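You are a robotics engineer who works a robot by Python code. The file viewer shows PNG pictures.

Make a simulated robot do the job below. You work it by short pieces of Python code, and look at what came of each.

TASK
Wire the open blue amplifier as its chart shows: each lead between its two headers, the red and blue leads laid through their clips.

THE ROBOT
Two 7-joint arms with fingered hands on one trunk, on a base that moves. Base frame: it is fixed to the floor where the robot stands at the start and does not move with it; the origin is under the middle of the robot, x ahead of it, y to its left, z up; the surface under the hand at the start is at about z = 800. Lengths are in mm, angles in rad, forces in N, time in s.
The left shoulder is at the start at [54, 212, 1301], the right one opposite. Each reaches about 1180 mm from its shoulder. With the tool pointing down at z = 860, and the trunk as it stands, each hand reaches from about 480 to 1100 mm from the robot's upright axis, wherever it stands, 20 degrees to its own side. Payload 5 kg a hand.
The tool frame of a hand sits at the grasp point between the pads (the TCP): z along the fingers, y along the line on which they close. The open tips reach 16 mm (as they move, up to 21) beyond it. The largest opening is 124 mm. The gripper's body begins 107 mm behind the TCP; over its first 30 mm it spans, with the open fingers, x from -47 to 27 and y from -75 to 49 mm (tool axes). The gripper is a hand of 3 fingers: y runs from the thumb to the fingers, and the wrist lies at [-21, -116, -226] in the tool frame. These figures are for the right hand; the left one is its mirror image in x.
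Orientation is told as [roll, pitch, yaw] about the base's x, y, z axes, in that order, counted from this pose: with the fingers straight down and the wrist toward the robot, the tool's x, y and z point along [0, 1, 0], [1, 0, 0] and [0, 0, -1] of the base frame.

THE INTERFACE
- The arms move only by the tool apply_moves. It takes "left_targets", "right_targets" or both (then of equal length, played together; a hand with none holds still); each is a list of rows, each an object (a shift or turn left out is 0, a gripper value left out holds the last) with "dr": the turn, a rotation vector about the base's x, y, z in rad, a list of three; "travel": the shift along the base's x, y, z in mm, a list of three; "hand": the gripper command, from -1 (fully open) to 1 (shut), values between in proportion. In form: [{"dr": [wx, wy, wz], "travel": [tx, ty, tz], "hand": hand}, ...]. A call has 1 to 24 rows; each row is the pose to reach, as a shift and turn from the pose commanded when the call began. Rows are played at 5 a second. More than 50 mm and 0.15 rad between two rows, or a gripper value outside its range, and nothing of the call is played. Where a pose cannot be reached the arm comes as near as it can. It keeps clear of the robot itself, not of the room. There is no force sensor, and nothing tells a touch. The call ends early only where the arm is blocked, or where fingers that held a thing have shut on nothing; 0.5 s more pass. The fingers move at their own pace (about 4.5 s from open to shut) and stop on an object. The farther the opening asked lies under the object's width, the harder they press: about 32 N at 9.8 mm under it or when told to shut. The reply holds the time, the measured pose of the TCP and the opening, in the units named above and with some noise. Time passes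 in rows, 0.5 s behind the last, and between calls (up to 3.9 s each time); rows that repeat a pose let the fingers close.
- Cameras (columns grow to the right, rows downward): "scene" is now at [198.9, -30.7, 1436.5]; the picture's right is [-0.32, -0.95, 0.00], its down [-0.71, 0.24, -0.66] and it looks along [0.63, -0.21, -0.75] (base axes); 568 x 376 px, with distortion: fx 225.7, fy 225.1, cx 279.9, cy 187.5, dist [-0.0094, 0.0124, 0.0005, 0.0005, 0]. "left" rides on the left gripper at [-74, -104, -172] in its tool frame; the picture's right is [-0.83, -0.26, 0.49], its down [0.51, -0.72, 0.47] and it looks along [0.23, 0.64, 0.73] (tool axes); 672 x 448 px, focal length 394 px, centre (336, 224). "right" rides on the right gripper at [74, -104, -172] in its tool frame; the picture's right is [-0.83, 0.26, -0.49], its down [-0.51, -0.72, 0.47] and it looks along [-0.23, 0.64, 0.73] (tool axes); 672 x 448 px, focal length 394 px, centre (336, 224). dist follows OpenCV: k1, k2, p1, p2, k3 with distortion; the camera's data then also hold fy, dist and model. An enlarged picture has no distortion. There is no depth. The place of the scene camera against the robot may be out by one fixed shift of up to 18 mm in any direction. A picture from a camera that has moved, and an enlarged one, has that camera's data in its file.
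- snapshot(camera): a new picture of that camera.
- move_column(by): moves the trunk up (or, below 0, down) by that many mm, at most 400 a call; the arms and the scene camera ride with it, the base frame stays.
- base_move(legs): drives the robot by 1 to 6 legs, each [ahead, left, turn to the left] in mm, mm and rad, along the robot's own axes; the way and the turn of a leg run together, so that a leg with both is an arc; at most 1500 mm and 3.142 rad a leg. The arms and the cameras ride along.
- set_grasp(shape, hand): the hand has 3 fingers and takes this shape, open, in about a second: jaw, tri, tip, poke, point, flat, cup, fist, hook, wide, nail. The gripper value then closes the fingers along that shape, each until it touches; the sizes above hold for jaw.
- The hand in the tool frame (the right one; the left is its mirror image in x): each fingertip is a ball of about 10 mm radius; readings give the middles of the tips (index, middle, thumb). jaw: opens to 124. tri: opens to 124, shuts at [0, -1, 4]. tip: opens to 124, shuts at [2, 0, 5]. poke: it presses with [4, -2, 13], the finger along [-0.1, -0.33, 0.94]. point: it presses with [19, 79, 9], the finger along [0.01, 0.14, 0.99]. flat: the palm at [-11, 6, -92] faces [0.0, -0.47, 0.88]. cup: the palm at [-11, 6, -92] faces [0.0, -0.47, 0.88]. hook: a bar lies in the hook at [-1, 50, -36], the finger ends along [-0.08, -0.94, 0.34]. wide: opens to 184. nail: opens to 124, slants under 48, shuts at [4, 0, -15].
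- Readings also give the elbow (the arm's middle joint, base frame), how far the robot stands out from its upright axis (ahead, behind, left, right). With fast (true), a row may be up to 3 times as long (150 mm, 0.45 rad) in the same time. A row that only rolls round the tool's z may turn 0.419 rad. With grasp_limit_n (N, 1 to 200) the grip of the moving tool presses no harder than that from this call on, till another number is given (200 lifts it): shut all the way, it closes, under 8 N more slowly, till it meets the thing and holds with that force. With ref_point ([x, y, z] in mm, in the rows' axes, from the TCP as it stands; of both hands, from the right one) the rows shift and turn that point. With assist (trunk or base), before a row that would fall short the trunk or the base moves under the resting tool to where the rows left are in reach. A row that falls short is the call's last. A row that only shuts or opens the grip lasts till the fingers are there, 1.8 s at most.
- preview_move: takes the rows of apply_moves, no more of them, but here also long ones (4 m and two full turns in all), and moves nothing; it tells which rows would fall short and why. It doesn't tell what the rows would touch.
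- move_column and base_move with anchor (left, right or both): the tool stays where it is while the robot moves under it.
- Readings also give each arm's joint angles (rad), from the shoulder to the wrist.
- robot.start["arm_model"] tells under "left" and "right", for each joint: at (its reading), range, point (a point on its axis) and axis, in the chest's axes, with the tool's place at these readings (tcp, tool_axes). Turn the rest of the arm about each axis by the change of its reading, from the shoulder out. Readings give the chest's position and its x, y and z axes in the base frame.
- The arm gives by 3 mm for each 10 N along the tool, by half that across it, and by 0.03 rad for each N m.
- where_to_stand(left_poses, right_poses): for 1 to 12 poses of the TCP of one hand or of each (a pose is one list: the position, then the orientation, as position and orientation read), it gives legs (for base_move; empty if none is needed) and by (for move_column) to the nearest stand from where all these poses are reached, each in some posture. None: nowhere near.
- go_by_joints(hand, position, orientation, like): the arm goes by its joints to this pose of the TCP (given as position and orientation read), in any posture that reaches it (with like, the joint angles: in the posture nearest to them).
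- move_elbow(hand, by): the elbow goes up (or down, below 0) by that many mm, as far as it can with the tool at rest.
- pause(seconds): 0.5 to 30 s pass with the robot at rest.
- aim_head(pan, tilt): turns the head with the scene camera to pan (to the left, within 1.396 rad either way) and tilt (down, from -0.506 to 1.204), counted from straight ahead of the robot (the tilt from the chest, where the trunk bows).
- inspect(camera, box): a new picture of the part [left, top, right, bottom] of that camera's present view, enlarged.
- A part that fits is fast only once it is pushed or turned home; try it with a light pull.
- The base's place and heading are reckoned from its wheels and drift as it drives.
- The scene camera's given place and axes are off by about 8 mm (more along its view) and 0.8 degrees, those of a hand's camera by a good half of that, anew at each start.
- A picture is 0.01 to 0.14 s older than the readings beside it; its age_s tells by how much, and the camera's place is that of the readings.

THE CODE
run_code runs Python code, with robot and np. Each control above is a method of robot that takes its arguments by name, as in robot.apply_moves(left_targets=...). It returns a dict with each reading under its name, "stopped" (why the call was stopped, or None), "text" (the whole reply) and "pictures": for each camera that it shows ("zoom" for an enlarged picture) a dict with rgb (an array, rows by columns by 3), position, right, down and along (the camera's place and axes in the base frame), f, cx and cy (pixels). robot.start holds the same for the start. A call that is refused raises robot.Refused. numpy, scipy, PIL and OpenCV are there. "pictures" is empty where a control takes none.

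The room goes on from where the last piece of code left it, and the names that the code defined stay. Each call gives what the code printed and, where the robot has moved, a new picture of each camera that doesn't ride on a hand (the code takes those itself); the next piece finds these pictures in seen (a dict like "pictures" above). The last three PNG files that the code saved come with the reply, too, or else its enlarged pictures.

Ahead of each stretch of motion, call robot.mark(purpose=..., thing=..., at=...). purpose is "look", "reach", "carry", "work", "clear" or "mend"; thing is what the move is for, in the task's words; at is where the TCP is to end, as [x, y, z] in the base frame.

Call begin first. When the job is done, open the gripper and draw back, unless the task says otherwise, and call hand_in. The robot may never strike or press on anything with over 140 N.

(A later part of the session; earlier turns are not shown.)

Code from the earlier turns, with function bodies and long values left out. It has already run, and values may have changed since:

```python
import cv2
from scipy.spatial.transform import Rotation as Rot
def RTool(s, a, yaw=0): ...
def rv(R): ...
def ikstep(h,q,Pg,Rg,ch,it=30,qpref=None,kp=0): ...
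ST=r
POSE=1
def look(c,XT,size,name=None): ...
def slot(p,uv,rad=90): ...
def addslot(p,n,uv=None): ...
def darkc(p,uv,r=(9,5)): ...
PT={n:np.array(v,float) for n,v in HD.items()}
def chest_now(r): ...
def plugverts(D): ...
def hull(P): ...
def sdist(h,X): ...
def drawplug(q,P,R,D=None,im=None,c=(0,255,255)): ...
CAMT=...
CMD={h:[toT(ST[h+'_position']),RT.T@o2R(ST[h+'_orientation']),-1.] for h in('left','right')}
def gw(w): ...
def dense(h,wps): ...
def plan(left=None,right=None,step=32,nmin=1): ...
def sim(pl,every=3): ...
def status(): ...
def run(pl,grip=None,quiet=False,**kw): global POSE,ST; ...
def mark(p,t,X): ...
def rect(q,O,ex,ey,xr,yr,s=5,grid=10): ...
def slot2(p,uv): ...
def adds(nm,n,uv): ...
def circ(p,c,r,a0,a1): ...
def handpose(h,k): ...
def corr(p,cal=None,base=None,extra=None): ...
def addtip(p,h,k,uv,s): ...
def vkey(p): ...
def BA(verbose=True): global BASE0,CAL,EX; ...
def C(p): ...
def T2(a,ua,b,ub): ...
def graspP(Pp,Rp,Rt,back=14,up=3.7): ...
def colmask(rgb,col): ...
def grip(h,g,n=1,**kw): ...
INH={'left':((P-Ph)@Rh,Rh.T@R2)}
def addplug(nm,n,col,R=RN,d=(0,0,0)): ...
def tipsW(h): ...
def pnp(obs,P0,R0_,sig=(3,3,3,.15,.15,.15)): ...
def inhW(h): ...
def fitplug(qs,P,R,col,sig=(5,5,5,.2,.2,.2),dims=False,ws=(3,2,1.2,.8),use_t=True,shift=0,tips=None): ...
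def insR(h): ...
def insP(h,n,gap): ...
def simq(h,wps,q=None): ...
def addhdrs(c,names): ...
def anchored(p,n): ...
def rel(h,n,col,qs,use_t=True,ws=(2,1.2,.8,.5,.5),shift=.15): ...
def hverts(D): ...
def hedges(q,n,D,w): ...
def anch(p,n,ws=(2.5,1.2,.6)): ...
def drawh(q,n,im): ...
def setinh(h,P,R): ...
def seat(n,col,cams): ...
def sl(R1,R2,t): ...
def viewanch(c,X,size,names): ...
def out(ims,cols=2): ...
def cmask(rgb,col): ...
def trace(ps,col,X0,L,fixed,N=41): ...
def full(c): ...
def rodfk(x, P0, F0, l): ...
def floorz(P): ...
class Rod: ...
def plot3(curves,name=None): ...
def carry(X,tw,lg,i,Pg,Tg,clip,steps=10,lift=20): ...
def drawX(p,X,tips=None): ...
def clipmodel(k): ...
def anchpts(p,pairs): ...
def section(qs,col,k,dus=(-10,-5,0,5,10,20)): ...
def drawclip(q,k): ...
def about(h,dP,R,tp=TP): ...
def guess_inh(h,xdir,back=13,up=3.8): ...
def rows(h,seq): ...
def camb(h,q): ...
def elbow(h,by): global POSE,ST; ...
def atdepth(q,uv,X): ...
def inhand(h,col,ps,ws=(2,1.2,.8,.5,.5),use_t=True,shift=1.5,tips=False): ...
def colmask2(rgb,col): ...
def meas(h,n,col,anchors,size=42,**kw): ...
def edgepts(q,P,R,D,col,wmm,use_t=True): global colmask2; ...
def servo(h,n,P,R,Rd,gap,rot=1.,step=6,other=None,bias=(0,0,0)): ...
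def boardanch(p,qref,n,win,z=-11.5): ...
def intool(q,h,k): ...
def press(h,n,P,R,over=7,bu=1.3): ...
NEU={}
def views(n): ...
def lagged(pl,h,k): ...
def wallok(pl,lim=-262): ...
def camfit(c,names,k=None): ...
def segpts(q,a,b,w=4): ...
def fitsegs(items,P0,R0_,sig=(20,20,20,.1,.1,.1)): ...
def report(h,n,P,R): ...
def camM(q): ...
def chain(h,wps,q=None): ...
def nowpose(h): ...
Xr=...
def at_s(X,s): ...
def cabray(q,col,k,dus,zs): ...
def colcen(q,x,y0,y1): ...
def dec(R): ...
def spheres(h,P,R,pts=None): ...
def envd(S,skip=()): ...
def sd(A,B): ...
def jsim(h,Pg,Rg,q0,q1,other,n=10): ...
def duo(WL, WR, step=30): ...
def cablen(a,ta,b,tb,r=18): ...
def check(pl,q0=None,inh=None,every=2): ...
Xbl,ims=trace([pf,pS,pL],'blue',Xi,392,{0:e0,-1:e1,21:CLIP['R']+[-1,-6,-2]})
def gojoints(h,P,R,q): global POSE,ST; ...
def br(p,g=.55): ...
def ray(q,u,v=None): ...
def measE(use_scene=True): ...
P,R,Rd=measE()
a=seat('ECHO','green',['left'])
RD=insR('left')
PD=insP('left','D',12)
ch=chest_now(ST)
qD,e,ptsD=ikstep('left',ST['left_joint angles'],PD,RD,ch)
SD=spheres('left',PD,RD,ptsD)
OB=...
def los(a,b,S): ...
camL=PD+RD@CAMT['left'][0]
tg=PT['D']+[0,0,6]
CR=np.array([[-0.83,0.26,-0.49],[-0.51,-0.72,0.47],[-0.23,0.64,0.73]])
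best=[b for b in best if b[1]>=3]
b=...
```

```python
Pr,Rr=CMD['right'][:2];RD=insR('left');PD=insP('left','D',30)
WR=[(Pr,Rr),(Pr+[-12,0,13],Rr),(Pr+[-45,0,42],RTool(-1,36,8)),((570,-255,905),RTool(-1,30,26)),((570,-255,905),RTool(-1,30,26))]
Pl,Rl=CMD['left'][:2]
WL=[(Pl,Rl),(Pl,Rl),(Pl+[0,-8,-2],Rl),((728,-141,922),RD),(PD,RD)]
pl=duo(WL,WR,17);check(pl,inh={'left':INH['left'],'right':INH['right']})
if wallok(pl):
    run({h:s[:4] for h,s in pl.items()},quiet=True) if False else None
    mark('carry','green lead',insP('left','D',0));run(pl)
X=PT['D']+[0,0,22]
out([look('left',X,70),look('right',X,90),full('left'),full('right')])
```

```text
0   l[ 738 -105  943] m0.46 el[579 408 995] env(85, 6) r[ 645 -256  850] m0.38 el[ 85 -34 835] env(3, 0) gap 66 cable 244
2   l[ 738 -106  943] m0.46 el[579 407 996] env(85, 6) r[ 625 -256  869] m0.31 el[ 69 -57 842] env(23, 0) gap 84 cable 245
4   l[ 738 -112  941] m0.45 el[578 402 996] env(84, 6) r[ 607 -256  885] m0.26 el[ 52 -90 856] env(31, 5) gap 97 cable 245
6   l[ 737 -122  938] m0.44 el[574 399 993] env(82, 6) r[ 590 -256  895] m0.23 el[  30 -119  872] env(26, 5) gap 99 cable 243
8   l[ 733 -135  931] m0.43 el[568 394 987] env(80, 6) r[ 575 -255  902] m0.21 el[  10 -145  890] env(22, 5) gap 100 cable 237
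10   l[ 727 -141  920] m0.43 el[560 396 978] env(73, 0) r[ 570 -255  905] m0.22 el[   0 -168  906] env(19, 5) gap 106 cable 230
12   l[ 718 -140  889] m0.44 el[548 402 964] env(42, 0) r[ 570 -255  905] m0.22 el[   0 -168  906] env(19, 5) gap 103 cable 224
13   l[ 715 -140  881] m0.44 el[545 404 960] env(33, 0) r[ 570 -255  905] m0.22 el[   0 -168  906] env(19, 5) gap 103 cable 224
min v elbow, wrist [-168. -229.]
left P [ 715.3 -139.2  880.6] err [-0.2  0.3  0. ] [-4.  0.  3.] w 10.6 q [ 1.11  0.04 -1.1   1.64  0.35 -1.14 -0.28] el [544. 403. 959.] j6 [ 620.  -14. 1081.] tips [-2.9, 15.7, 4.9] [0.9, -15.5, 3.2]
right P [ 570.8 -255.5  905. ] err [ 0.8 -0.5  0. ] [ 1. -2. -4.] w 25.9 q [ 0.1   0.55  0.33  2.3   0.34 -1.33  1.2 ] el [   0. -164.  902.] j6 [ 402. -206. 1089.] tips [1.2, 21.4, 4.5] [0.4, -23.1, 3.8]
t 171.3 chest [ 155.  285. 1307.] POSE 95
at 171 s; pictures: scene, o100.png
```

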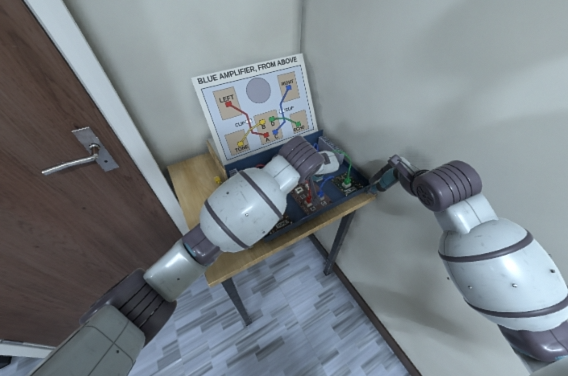

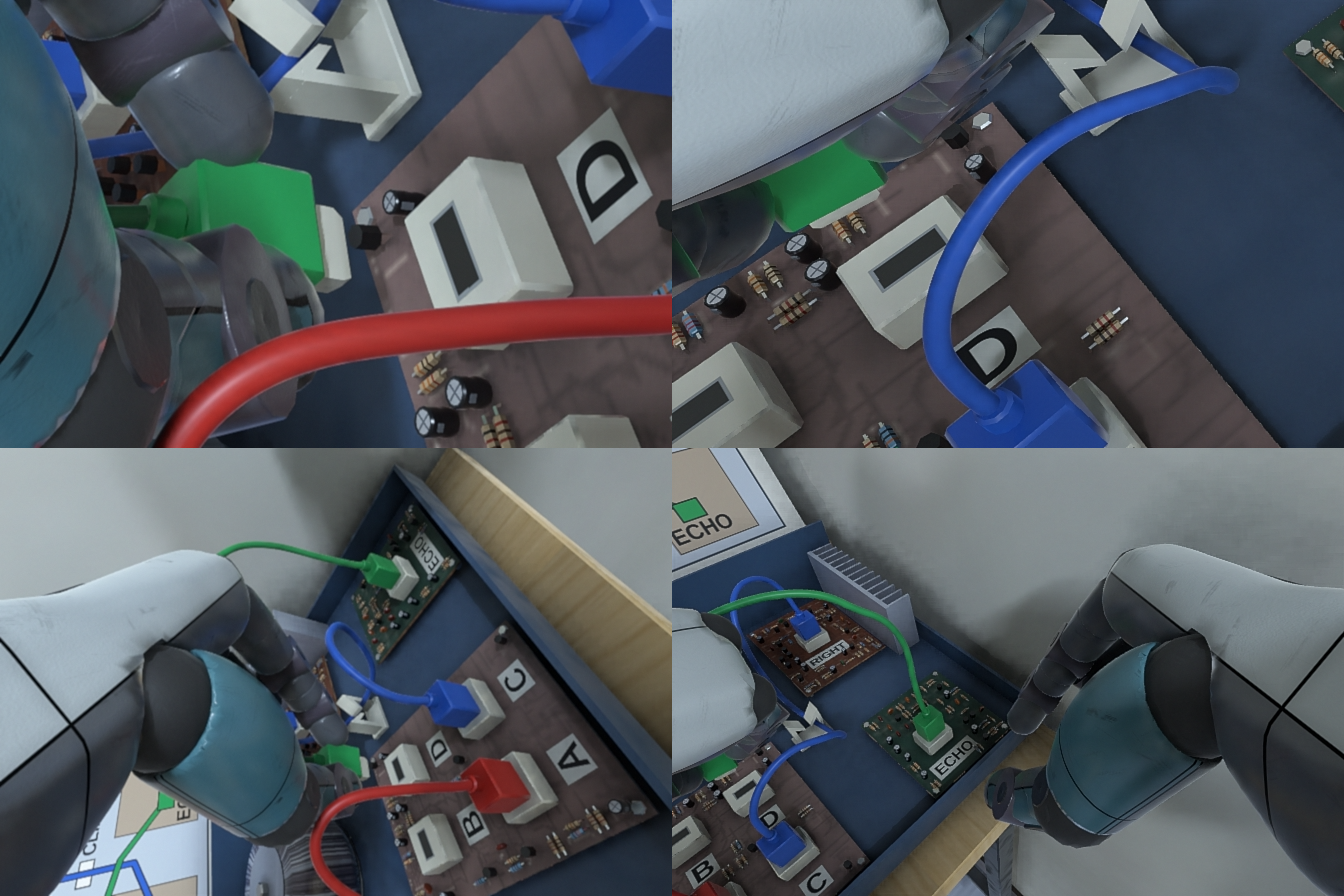

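```python
a=seat('ECHO','green',['left','right'])+seat('C','blue',['left'])+seat('A','red',['left']);out([a[1],a[3],a[5],a[7]])
P,R,Rd=meas('left','D','green',{'left':['D'],'right':['D']})
```

```text
anch left [0.02 0.09] 107 0.01
fit n [129, 0] rms 0.66 P [ 659.21 -256.84  831.02] [ 0. -0.] 
SEAT ECHO left [ 0.08  0.04 -0.04] [-0.9  2.   1.9]
anch right [0.61 1.52] 105 0.03
fit n [142, 0] rms 0.57 P [ 659.18 -256.79  831.12] [ 0. -0.] 
SEAT ECHO right [0.05 0.09 0.06] [-1.1  1.2  1.6]
anch left [0.22 0.37] 108 0.01
fit n [165, 0] rms 0.44 P [ 660.45 -138.95  831.12] [-0.  0.] 
SEAT C left [-0.01 -0.01  0.14] [0.8 1.1 1.8]
anch left [0.4  0.46] 114 0.02
fit n [168, 0] rms 0.49 P [660.99 -94.95 831.02] [0. 0.] 
SEAT A left [ 0.01 -0.03 -0.03] [-0.1 -0.1  2. ]
anch left [0.12 0.5 ] 120 0.03
anch right [0.81 1.4 ] 150 0.04
fit n [67, 36, 62, 32] rms 0.52 P [ 722.2  -139.48  861.41] [-0.  0.  0.  0.] 
face-slot [ 1.68  0.15 30.48] tip [ 1.97  0.95 22.53] rot err deg [ 5.8 -1.8 -5.6] tips [array([-16.1,  15. ,   4.8]), array([-14.9, -16.4,   5.7])]
at 171 s; pictures: o101.png, o102.png
```

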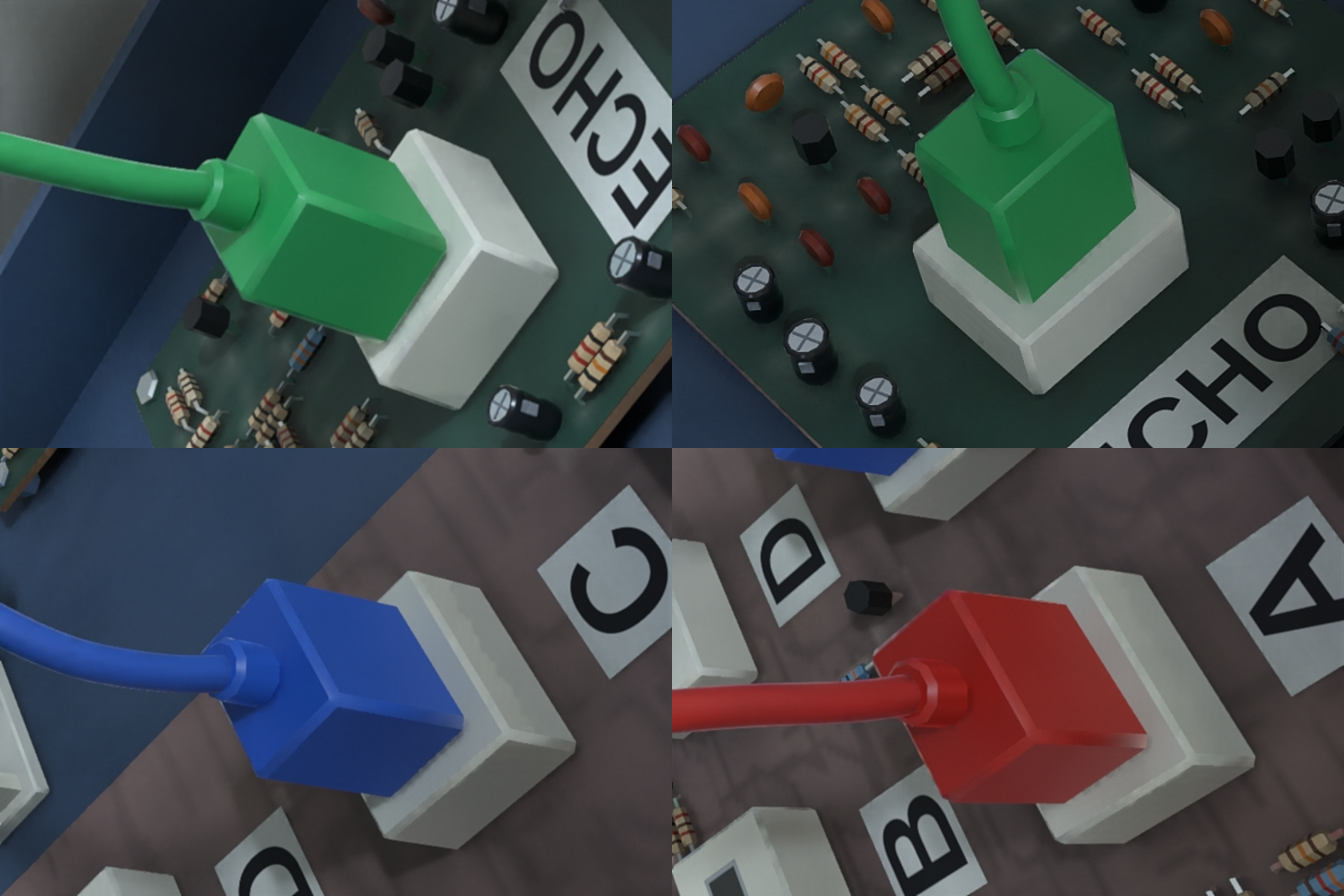

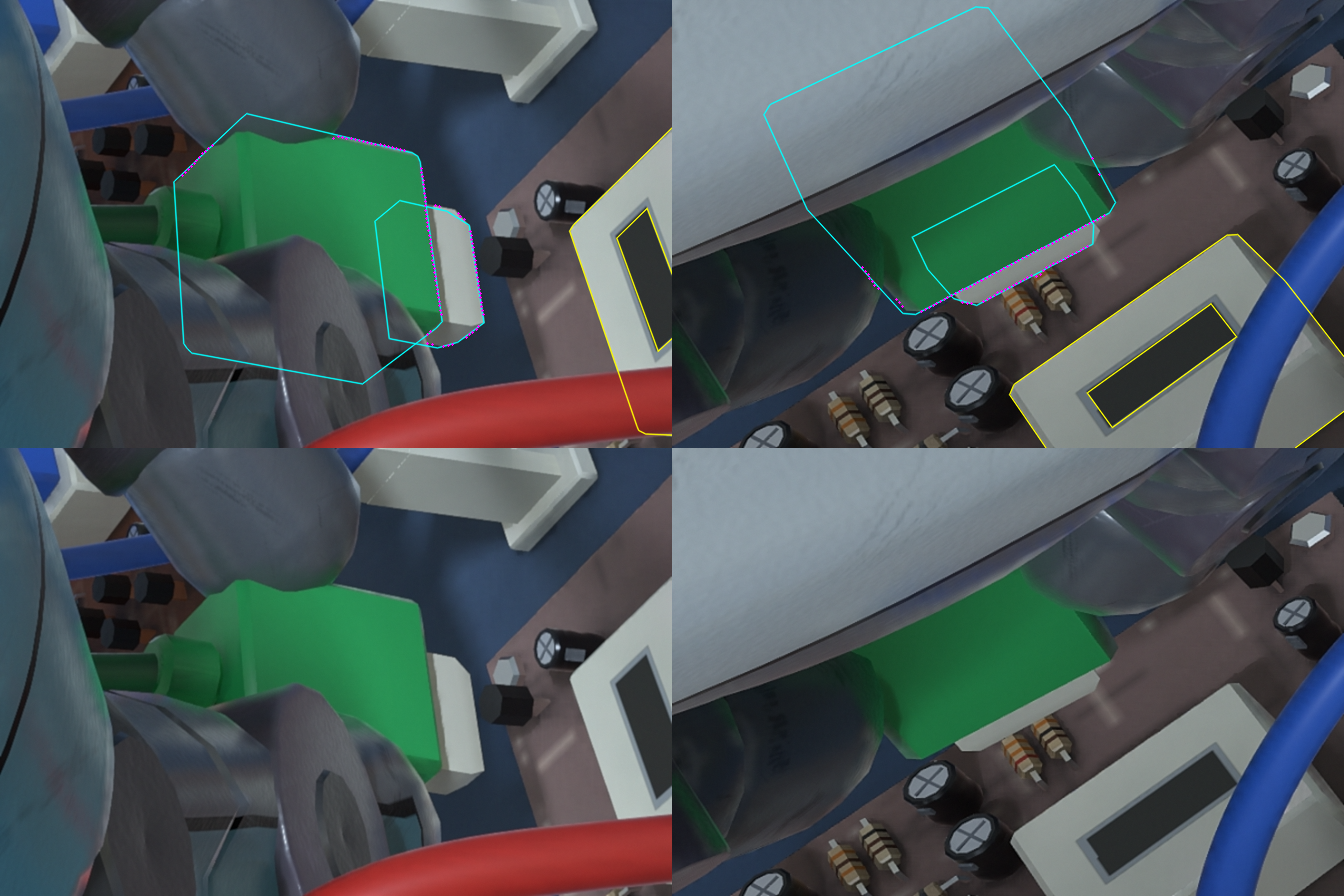

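```python
servo('left','D',P,R,Rd,11,rot=.65)
P,R,Rd=meas('left','D','green',{'left':['D'],'right':['D']})
```

```text
left P [ 714.6 -139.2  862.3] err [ 0.6 -0.1  1.1] [ 3. -2. -2.] w 9.6 q [ 1.06  0.04 -1.08  1.64  0.29 -1.09 -0.22] el [529. 414. 944.] j6 [ 616.   -7. 1056.] tips [-2.0, 15.7, 6.3] [-0.4, -16.5, 4.3]
right P [ 570.8 -255.5  904.9] err [ 0.8 -0.5 -0.1] [ 1. -2. -4.] w 25.9 q [ 0.1   0.55  0.33  2.3   0.34 -1.33  1.2 ] el [   0. -164.  902.] j6 [ 402. -206. 1089.] tips [1.2, 21.4, 4.5] [0.4, -23.1, 3.8]
t 172.8 chest [ 155.  285. 1307.] POSE 96
anch left [-0.04  0.68] 125 0.02
anch right [0.68 1.32] 98 0.01
fit n [48, 17, 60, 32] rms 0.55 P [ 721.61 -140.65  842.16] [ 0.1 -0.  -0.  -0.1] 
face-slot [ 1.1  -1.01 11.23] tip [ 1.29 -0.82  3.24] rot err deg [ 1.4 -1.3 -2.5] tips [array([-15.4,  14.7,   3.9]), array([-13.9, -17.4,   7.2])]
at 173 s; pictures: scene, o103.png
```

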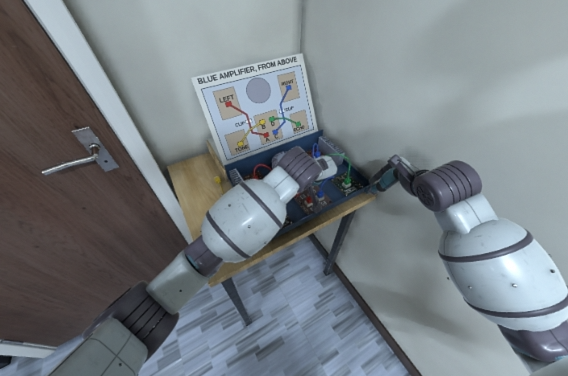

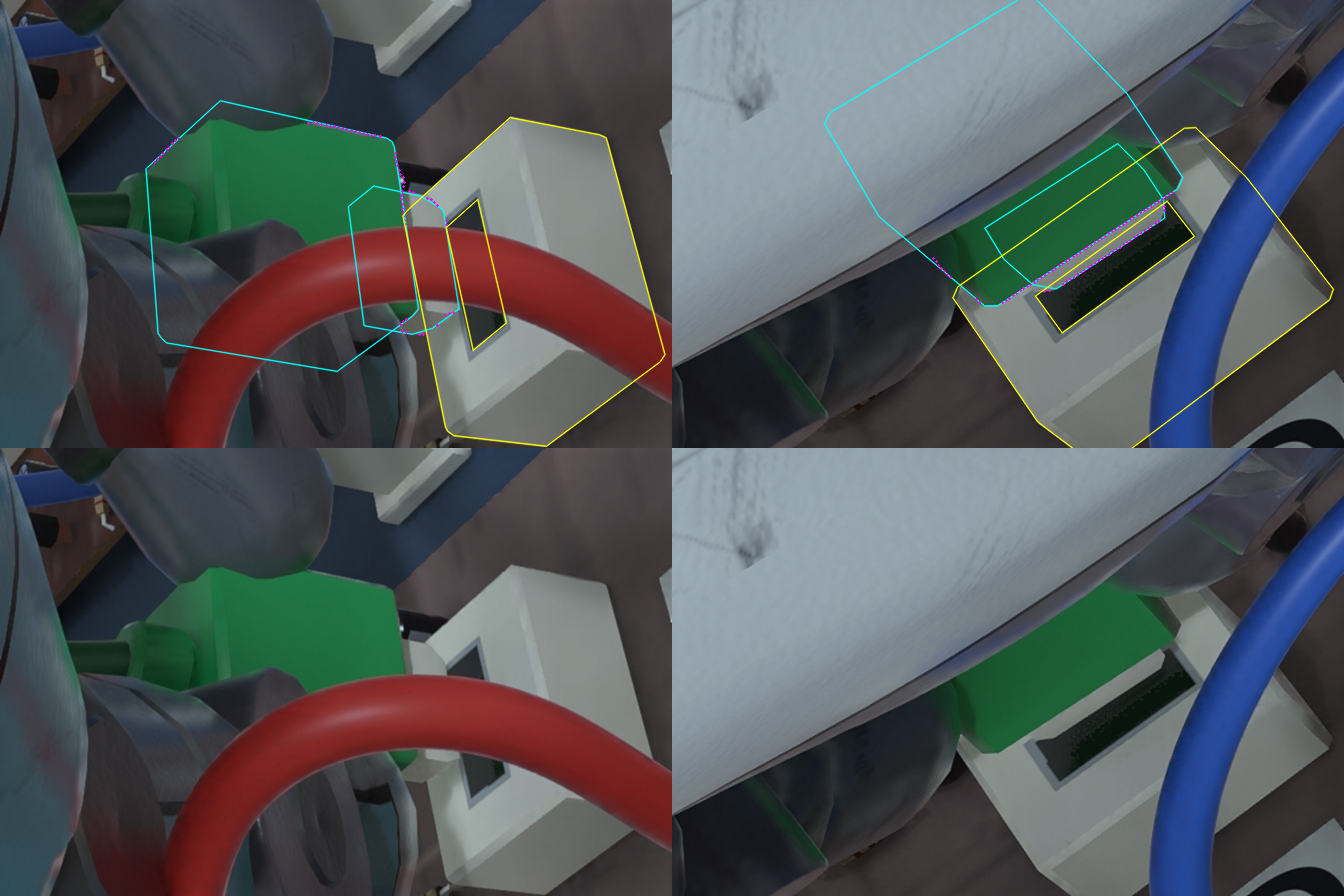

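```python
def feed(h,n,P,R,Rd,rot=.5,gap=4,k=1.):
    Ph,Rh=handpose(h,POSE);setinh(h,P,R);dR=cv2.Rodrigues(rot*rv(Rd@R.T))[0];tip=P+8*R[:,0];e=tip-PT[n]
    d=(PT[n]+[e[0]*(1-k),e[1]*(1-k),0]+dR@(Ph-tip))-Ph;NEU[h]=CMD[h][0]+d-[0,0,8];Rn=dR@CMD[h][1]
    z0=CMD[h][0][2]-NEU[h][2]
    return run({h:[(NEU[h]+[0,0,z],Rn) for z in(max(10,z0-1.5),8.5,6.3,gap)]})
mark('work','green lead',insP('left','D',0))
feed('left','D',P,R,Rd,k=.9)
P,R,Rd=meas('left','D','green',{'left':['D'],'right':['D']},use_t=False)
```

```text
left P [ 712.9 -137.5  855.8] err [-0.3  0.7  1.8] [-2. -3. -1.] w 9.6 q [ 1.04  0.04 -1.07  1.64  0.27 -1.08 -0.19] el [520. 412. 934.] j6 [ 613.   -5. 1049.] tips [-2.5, 16.1, 4.6] [2.9, -15.8, 2.2]
right P [ 570.5 -255.5  904.8] err [ 0.5 -0.5 -0.2] [ 1. -2. -4.] w 25.9 q [ 0.1   0.55  0.33  2.3   0.34 -1.33  1.2 ] el [  -1. -166.  903.] j6 [ 401. -206. 1089.] tips [1.2, 21.4, 4.5] [0.4, -23.1, 3.8]
t 174.1 chest [ 155.  285. 1307.] POSE 97
anch left [0.77 0.78] 96 0.03
anch right [0.2  0.73] 91 0.06
fit n [45, 0, 42, 0] rms 0.57 P [ 720.31 -139.45  836.74] [ 0.4 -0.2 -0.3 -0.3] 
face-slot [-0.21  0.19  5.81] tip [-0.12  0.52 -2.18] rot err deg [ 2.4 -0.6 -1.4] tips [array([-15.8,  14.6,   5.3]), array([-15.3, -17.8,   5.5])]
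at 174 s; pictures: scene, o104.png
```

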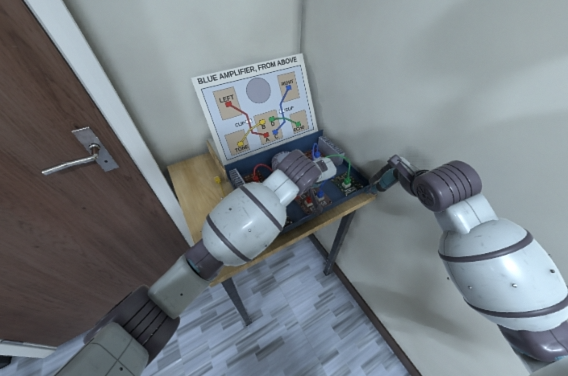

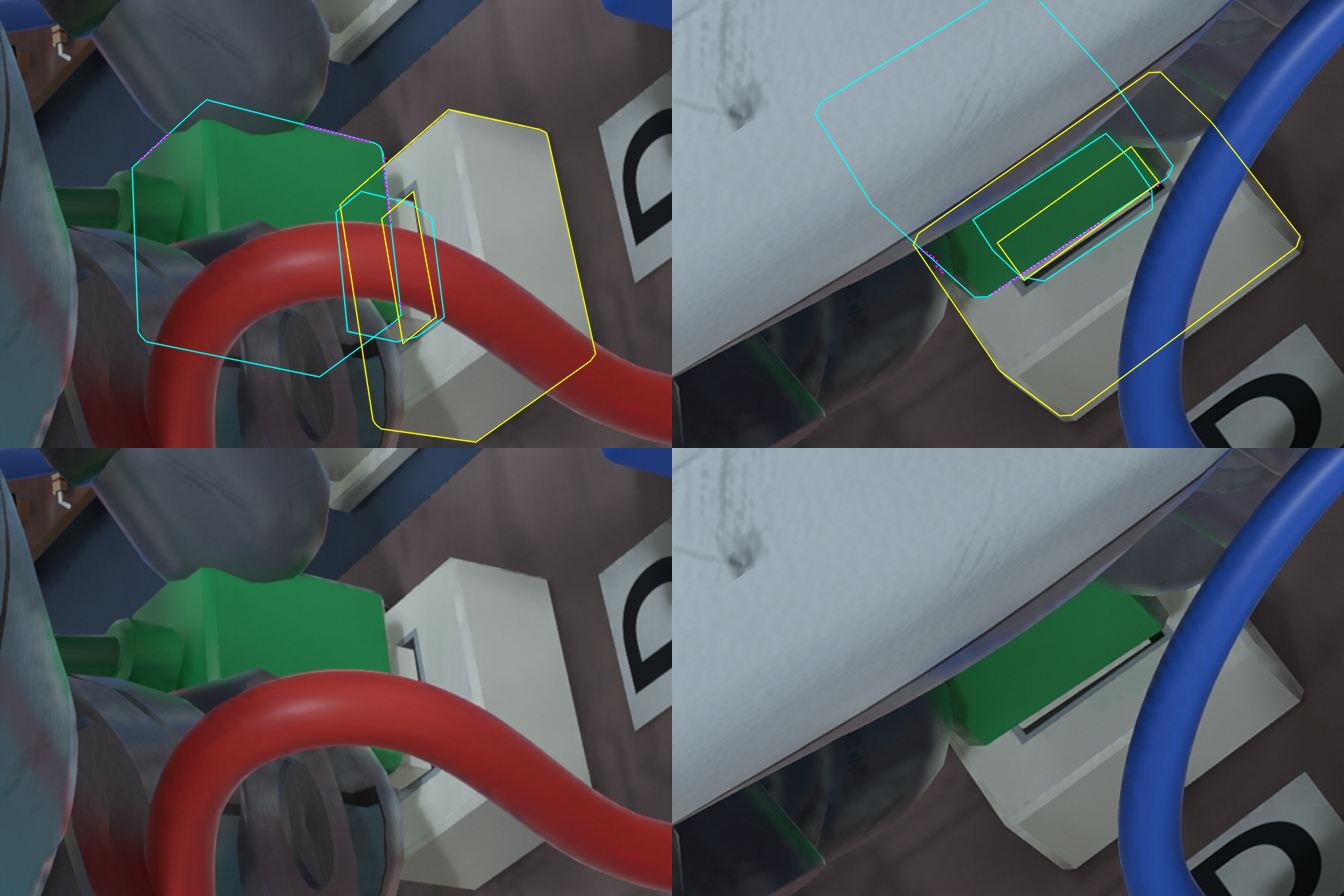

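```python
NEU['left']=NEU['left']+[0,-0.3,0]
run(plan(left=[(NEU['left']+[0.2,0,0],None),(NEU['left']+[1.1,0,-7.5],None)],step=3))
a=seat('D','green',['left','right']);out(a)
```

```text
left P [ 711.4 -138.2  853.5] err [-2.8  0.3 11. ] [-9. -7.  2.] w 9.1 q [ 1.03  0.04 -1.08  1.63  0.26 -1.07 -0.19] el [514. 410. 933.] j6 [ 610.   -6. 1045.] tips [-4.2, 16.7, 5.8] [4.5, -14.1, 3.2]
right P [ 569.4 -253.8  906.4] err [-0.6  1.2  1.4] [-1. -7. -5.] w 25.9 q [ 0.1   0.55  0.33  2.3   0.34 -1.33  1.2 ] el [  -1. -166.  903.] j6 [ 399. -206. 1089.] tips [1.2, 21.4, 4.5] [0.4, -23.1, 3.8]
t 175.2 chest [ 152.  285. 1307.] POSE 98
anch left [-0.3  0.6] 104 0.02
fit n [14, 0] rms 0.77 P [ 720.51 -139.64  830.79] [-0.  0.] 
SEAT D left [-0.   -0.   -0.13] [ 0.4 -0.3 -0. ]
anch right [ 0.35 -0.03] 76 0.03
fit n [1, 0] rms 0.02 P [ 720.52 -139.64  830.93] [ 0. -0.] 
SEAT D right [-0.  0. -0.] [-0. -0. -0.]
at 175 s; pictures: scene, o105.png
```

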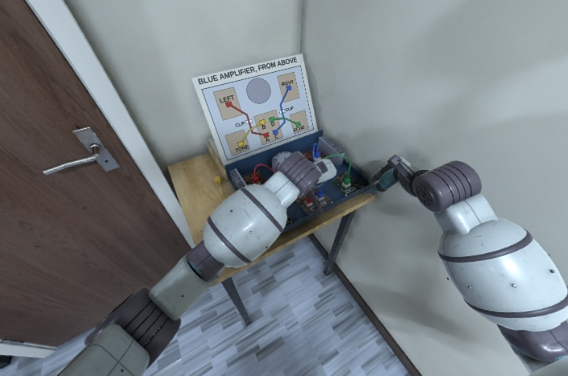

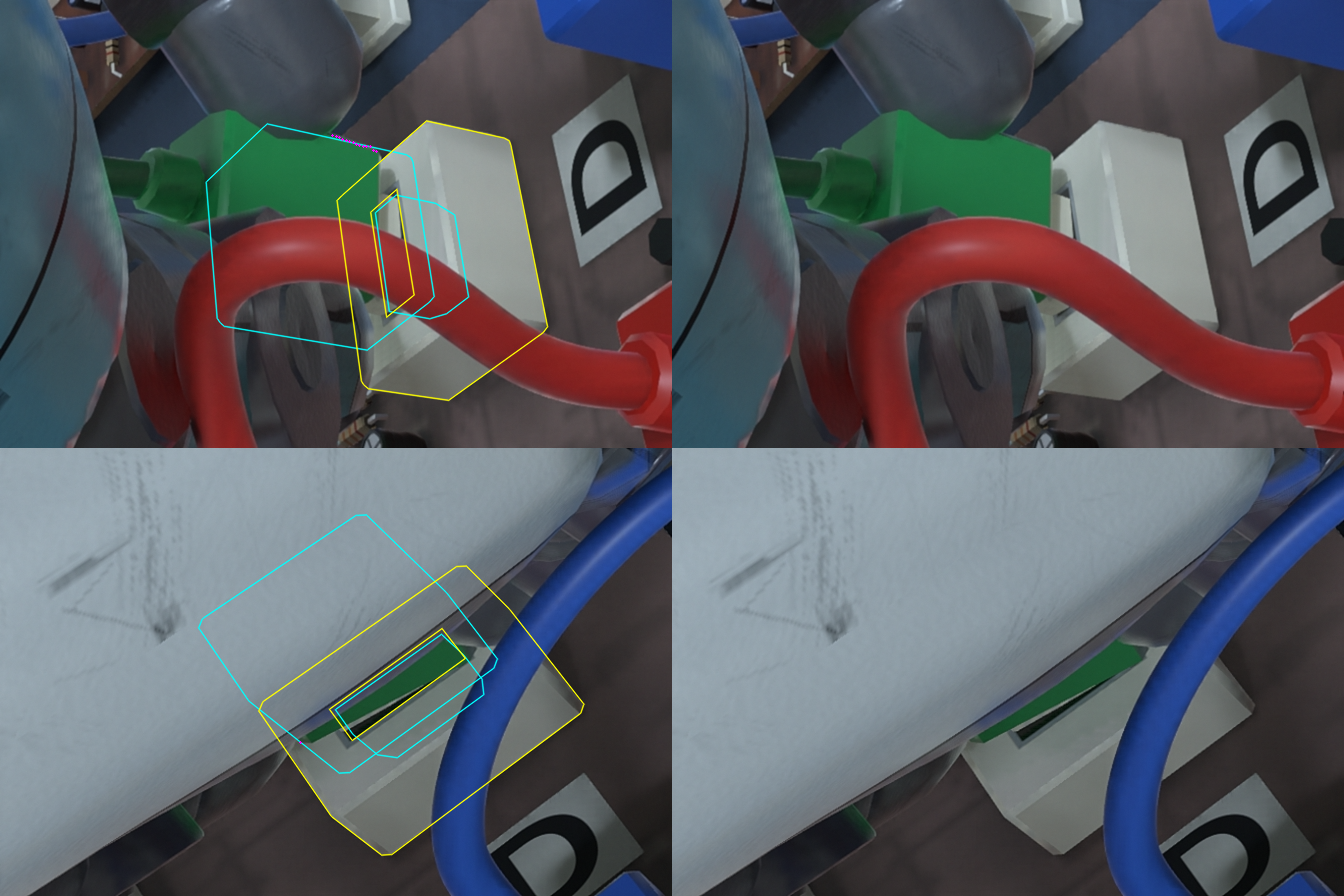

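```python
pl_,ql=viewanch('left',PT['D']+[0,0,8],42,['D']);pr,qr=viewanch('right',PT['D']+[0,0,5],42,['D'])
Ri=Rot.from_rotvec(np.radians([6,-2,-5])).as_matrix()@Rd
P,R,_,im=fitplug([ql,qr],PT['D']+[0,-.3,5.8],Ri,'green',sig=(1,1,1,.1,.1,.1),ws=(2,1.2,.8,.5),use_t=False,shift=.15);report('left','D',P,R)
out([drawh(ql,'D',im[0]),drawh(qr,'D',im[1]),look('left',PT['D']+[0,3,2],22),look('right',PT['D']+[0,0,2],25)])
```

```text
anch left [-0.32  0.59] 103 0.02
anch right [ 0.34 -0.03] 76 0.03
fit n [48, 0, 38, 0] rms 0.74 P [ 719.89 -138.86  837.79] [ 0.  0.  0. -0.] 
face-slot [-0.63  0.78  6.87] tip [-0.2   1.73 -1.07] rot err deg [ 7.  -2.6 -7.8] tips [array([-13.1,  16.3,   4.9]), array([-11.6, -15.8,   5.9])]
at 175 s; pictures: o106.png
```

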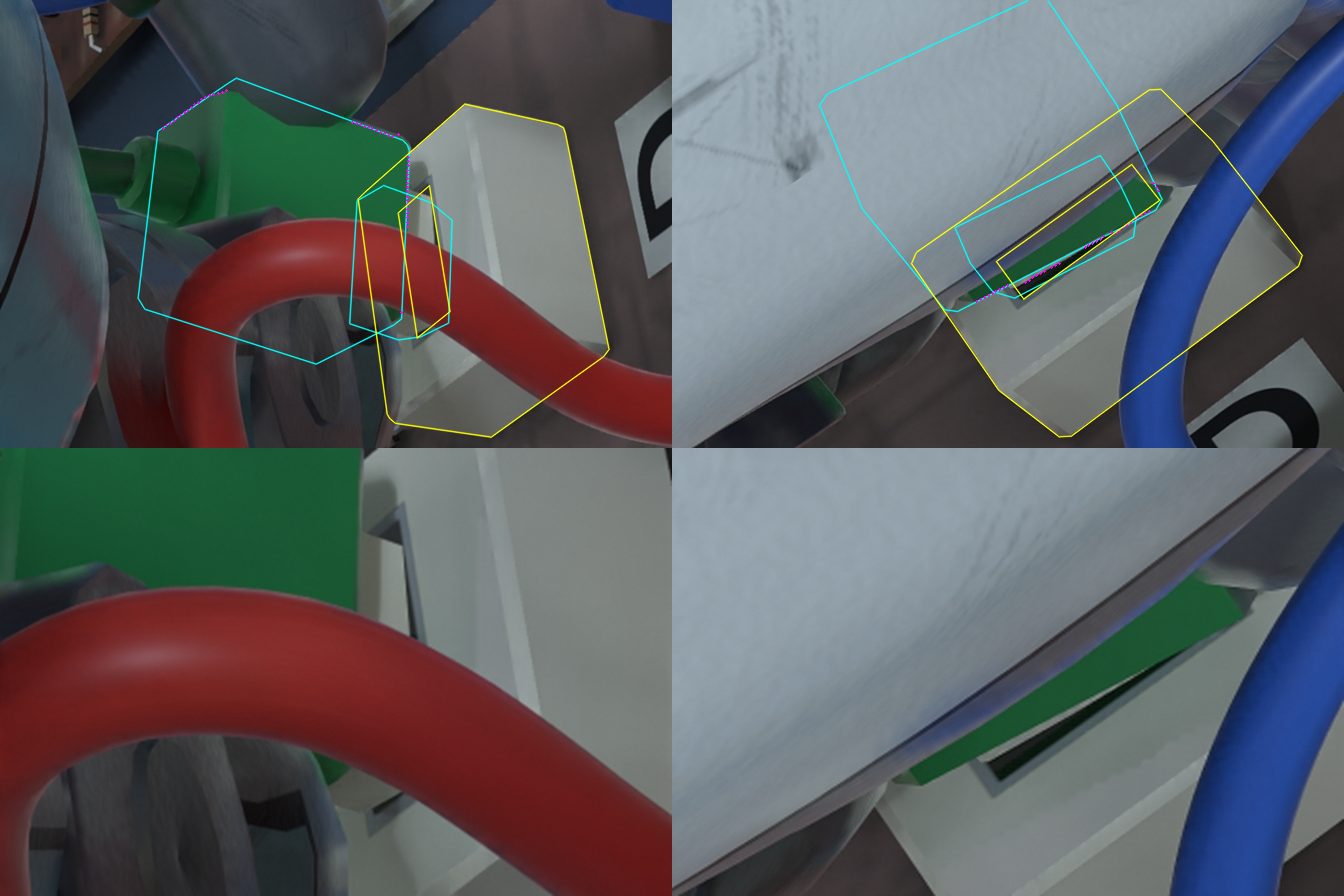

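```python
setinh('left',P,R);mark('mend','green lead',NEU['left'])
dR=cv2.Rodrigues(.45*rv(Rd@R.T))[0];Ph,Rh=handpose('left',POSE);tip=P+8*R[:,0]
Pn=np.r_[NEU['left'][:2]+[-0.4,-0.8],856.5]+(dR@(Ph-tip)-(Ph-tip));Rn=dR@CMD['left'][1]
run({'left':[(CMD['left'][0]+[-.5,0,4],CMD['left'][1]),(np.r_[NEU['left'][:2],851],CMD['left'][1]),(Pn-[0,0,1.5],sl(CMD['left'][1],Rn,.6)),(Pn,Rn)]})
P,R,Rd=meas('left','D','green',{'left':['D'],'right':['D']},use_t=False)
out([look('left',PT['D']+[0,3,2],22),look('right',PT['D']+[0,0,2],25)])
```

```text
left P [ 711.8 -136.6  857. ] err [-1.4  1.9  0.3] [-3. -0. -1.] w 8.2 q [ 1.    0.04 -1.04  1.65  0.22 -1.06 -0.13] el [505. 409. 926.] j6 [ 608.   -2. 1046.] tips [-6.3, 15.9, 5.4] [6.0, -15.0, 3.5]
right P [ 570.7 -254.2  906.1] err [0.7 0.8 1.1] [-0. -6. -5.] w 25.9 q [ 0.1   0.55  0.33  2.3   0.34 -1.33  1.2 ] el [   1. -167.  903.] j6 [ 399. -208. 1091.] tips [1.2, 21.4, 4.5] [0.4, -23.1, 3.8]
t 176.5 chest [ 153.  284. 1308.] POSE 99
anch left [0.69 1.35] 112 0.04
anch right [0.08 1.29] 84 0.01
fit n [45, 0, 50, 0] rms 0.52 P [ 720.41 -139.25  840.14] [-0.  0.  0.  0.] 
face-slot [-0.11  0.39  9.21] tip [0.38 0.67 1.23] rot err deg [  2.3  -3.3 -11. ] tips [array([-13.1,  15.6,   5.5]), array([-13.4, -17.7,   6.8])]
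at 176 s; pictures: scene, o107.png, o108.png
```

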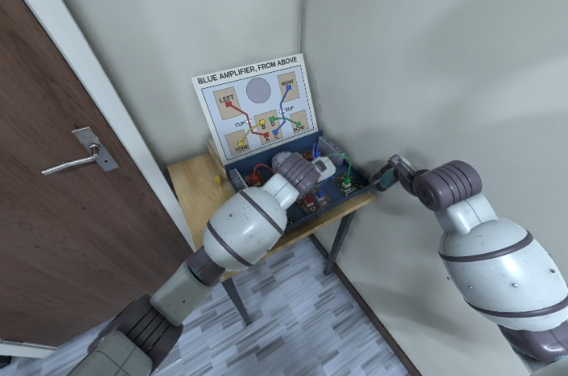

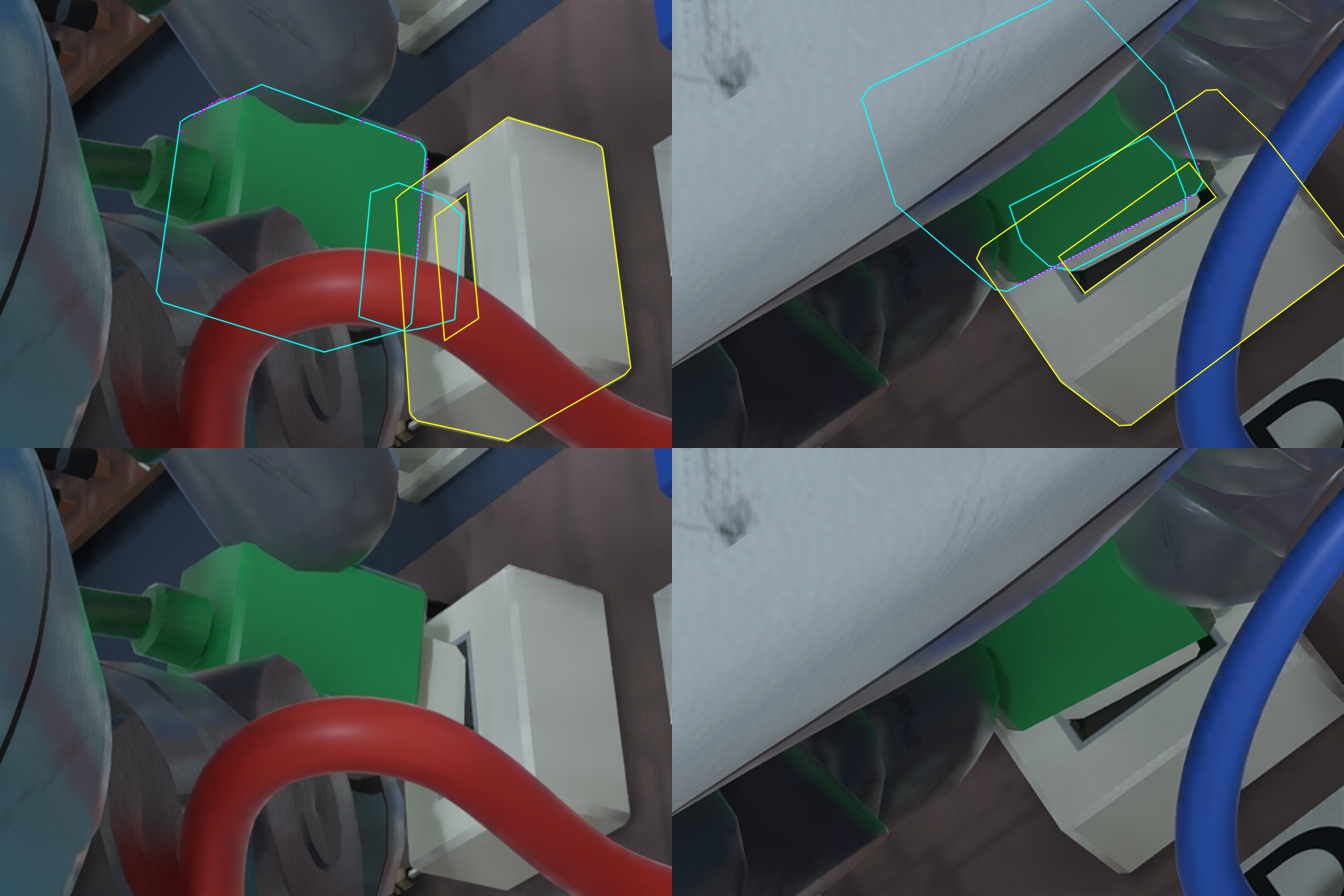

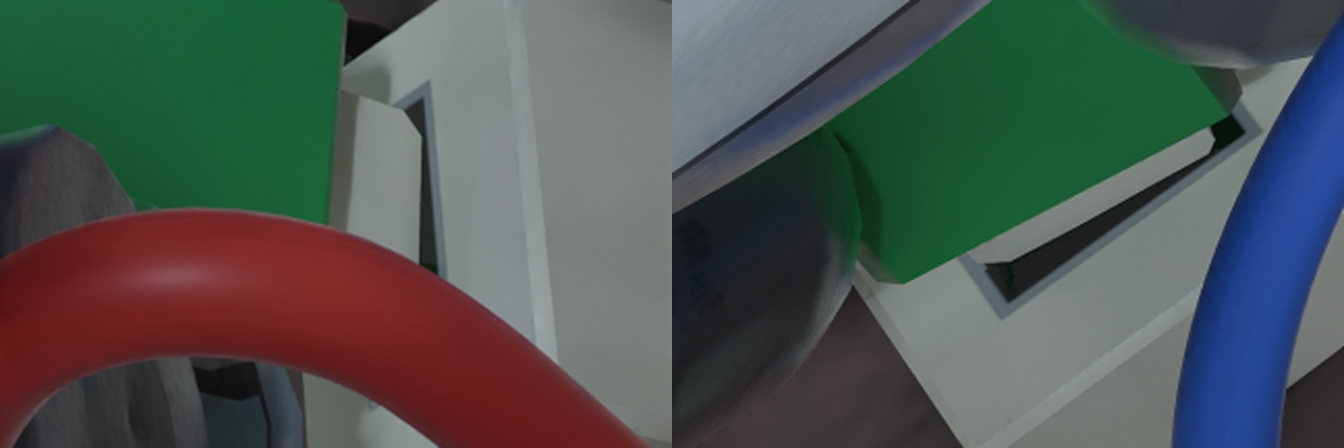

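```python
run({'left':[(CMD['left'][0]+[0,-.5,1],CMD['left'][1])]*2},grip={'left':1.0},grasp_limit_n=18)
P,R,Rd=meas('left','D','green',{'left':['D'],'right':['D']},use_t=True,ws=(3,2,1.2,.8,.5,.5))
```

```text
left P [ 713.7 -139.2  857.6] err [ 0.4 -0.1 -0.1] [-1. -2. -1.] w 7.8 q [ 1.    0.04 -1.04  1.65  0.22 -1.06 -0.13] el [508. 412. 930.] j6 [ 608.   -3. 1047.] tips [-3.9, 16.1, 5.7] [2.9, -17.6, 3.6]
right P [ 570.5 -255.9  904.3] err [ 0.5 -0.9 -0.7] [-1. -4. -5.] w 25.9 q [ 0.1   0.55  0.33  2.3   0.34 -1.33  1.2 ] el [   1. -167.  903.] j6 [ 400. -208. 1089.] tips [1.2, 21.4, 4.5] [0.4, -23.1, 3.8]
t 177.4 chest [ 153.  283. 1308.] POSE 100
anch left [0.47 0.04] 112 0.03
anch right [1.34 1.1 ] 88 0.03
fit n [61, 24, 55, 32] rms 0.48 P [ 721.38 -140.71  839.94] [-0.1  0.   0.1  0. ] 
face-slot [ 0.86 -1.08  9.01] tip [ 1.07 -1.73  1.04] rot err deg [-4.7 -1.5  0.2] tips [array([-12.7,  16.6,   5.9]), array([-14.7, -17.8,   6.1])]
at 177 s; pictures: scene, o109.png
```

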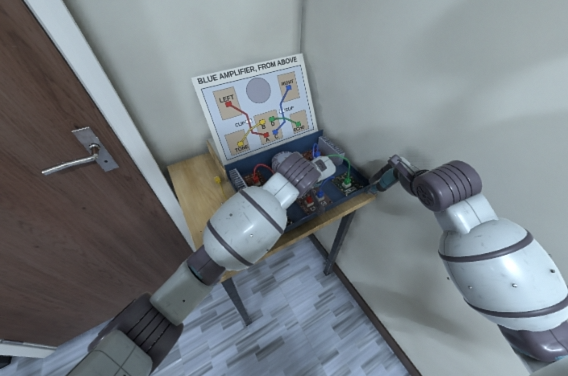

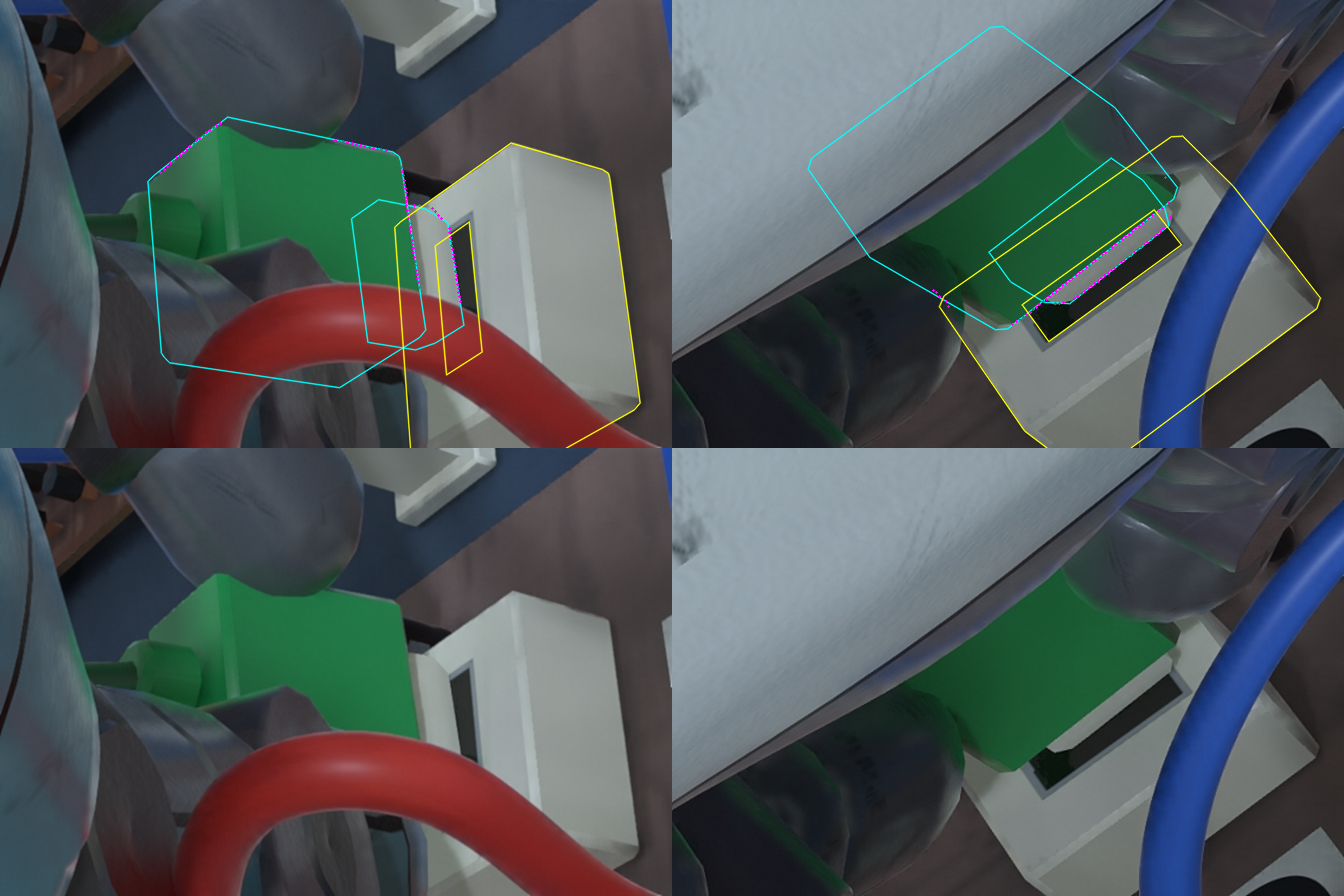

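```python
servo('left','D',P,R,Rd,9,rot=.8,step=12)
P,R,Rd=meas('left','D','green',{'left':['D'],'right':['D']},use_t=True,ws=(3,2,1.2,.8,.5,.5))
```

```text
left P [ 712.4 -137.5  857.7] err [-0.3  1.5 -0.2] [-3.  0.  1.] w 8.2 q [ 1.03  0.02 -1.05  1.63  0.25 -1.13 -0.15] el [515. 399. 934.] j6 [ 613.  -15. 1058.] tips [-2.6, 15.7, 5.5] [2.9, -17.6, 3.6]
right P [ 570.5 -255.9  904.2] err [ 0.5 -0.9 -0.8] [-1. -4. -5.] w 25.9 q [ 0.1   0.55  0.33  2.3   0.34 -1.33  1.2 ] el [   1. -167.  903.] j6 [ 400. -208. 1089.] tips [1.2, 21.4, 4.5] [0.4, -23.1, 3.8]
t 178.3 chest [ 153.  284. 1308.] POSE 101
anch left [0.13 0.73] 96 0.03
anch right [1.29 0.98] 88 0.03
fit n [64, 23, 58, 31] rms 0.46 P [ 720.44 -139.55  839.73] [0. 0. 0. 0.] 
face-slot [-0.08  0.08  8.81] tip [ 0.13 -0.27  0.82] rot err deg [-2.5 -1.5  1.8] tips [array([-13.3,  15.3,   5.4]), array([-15.4, -18.5,   5.6])]
at 178 s; pictures: scene, o110.png
```

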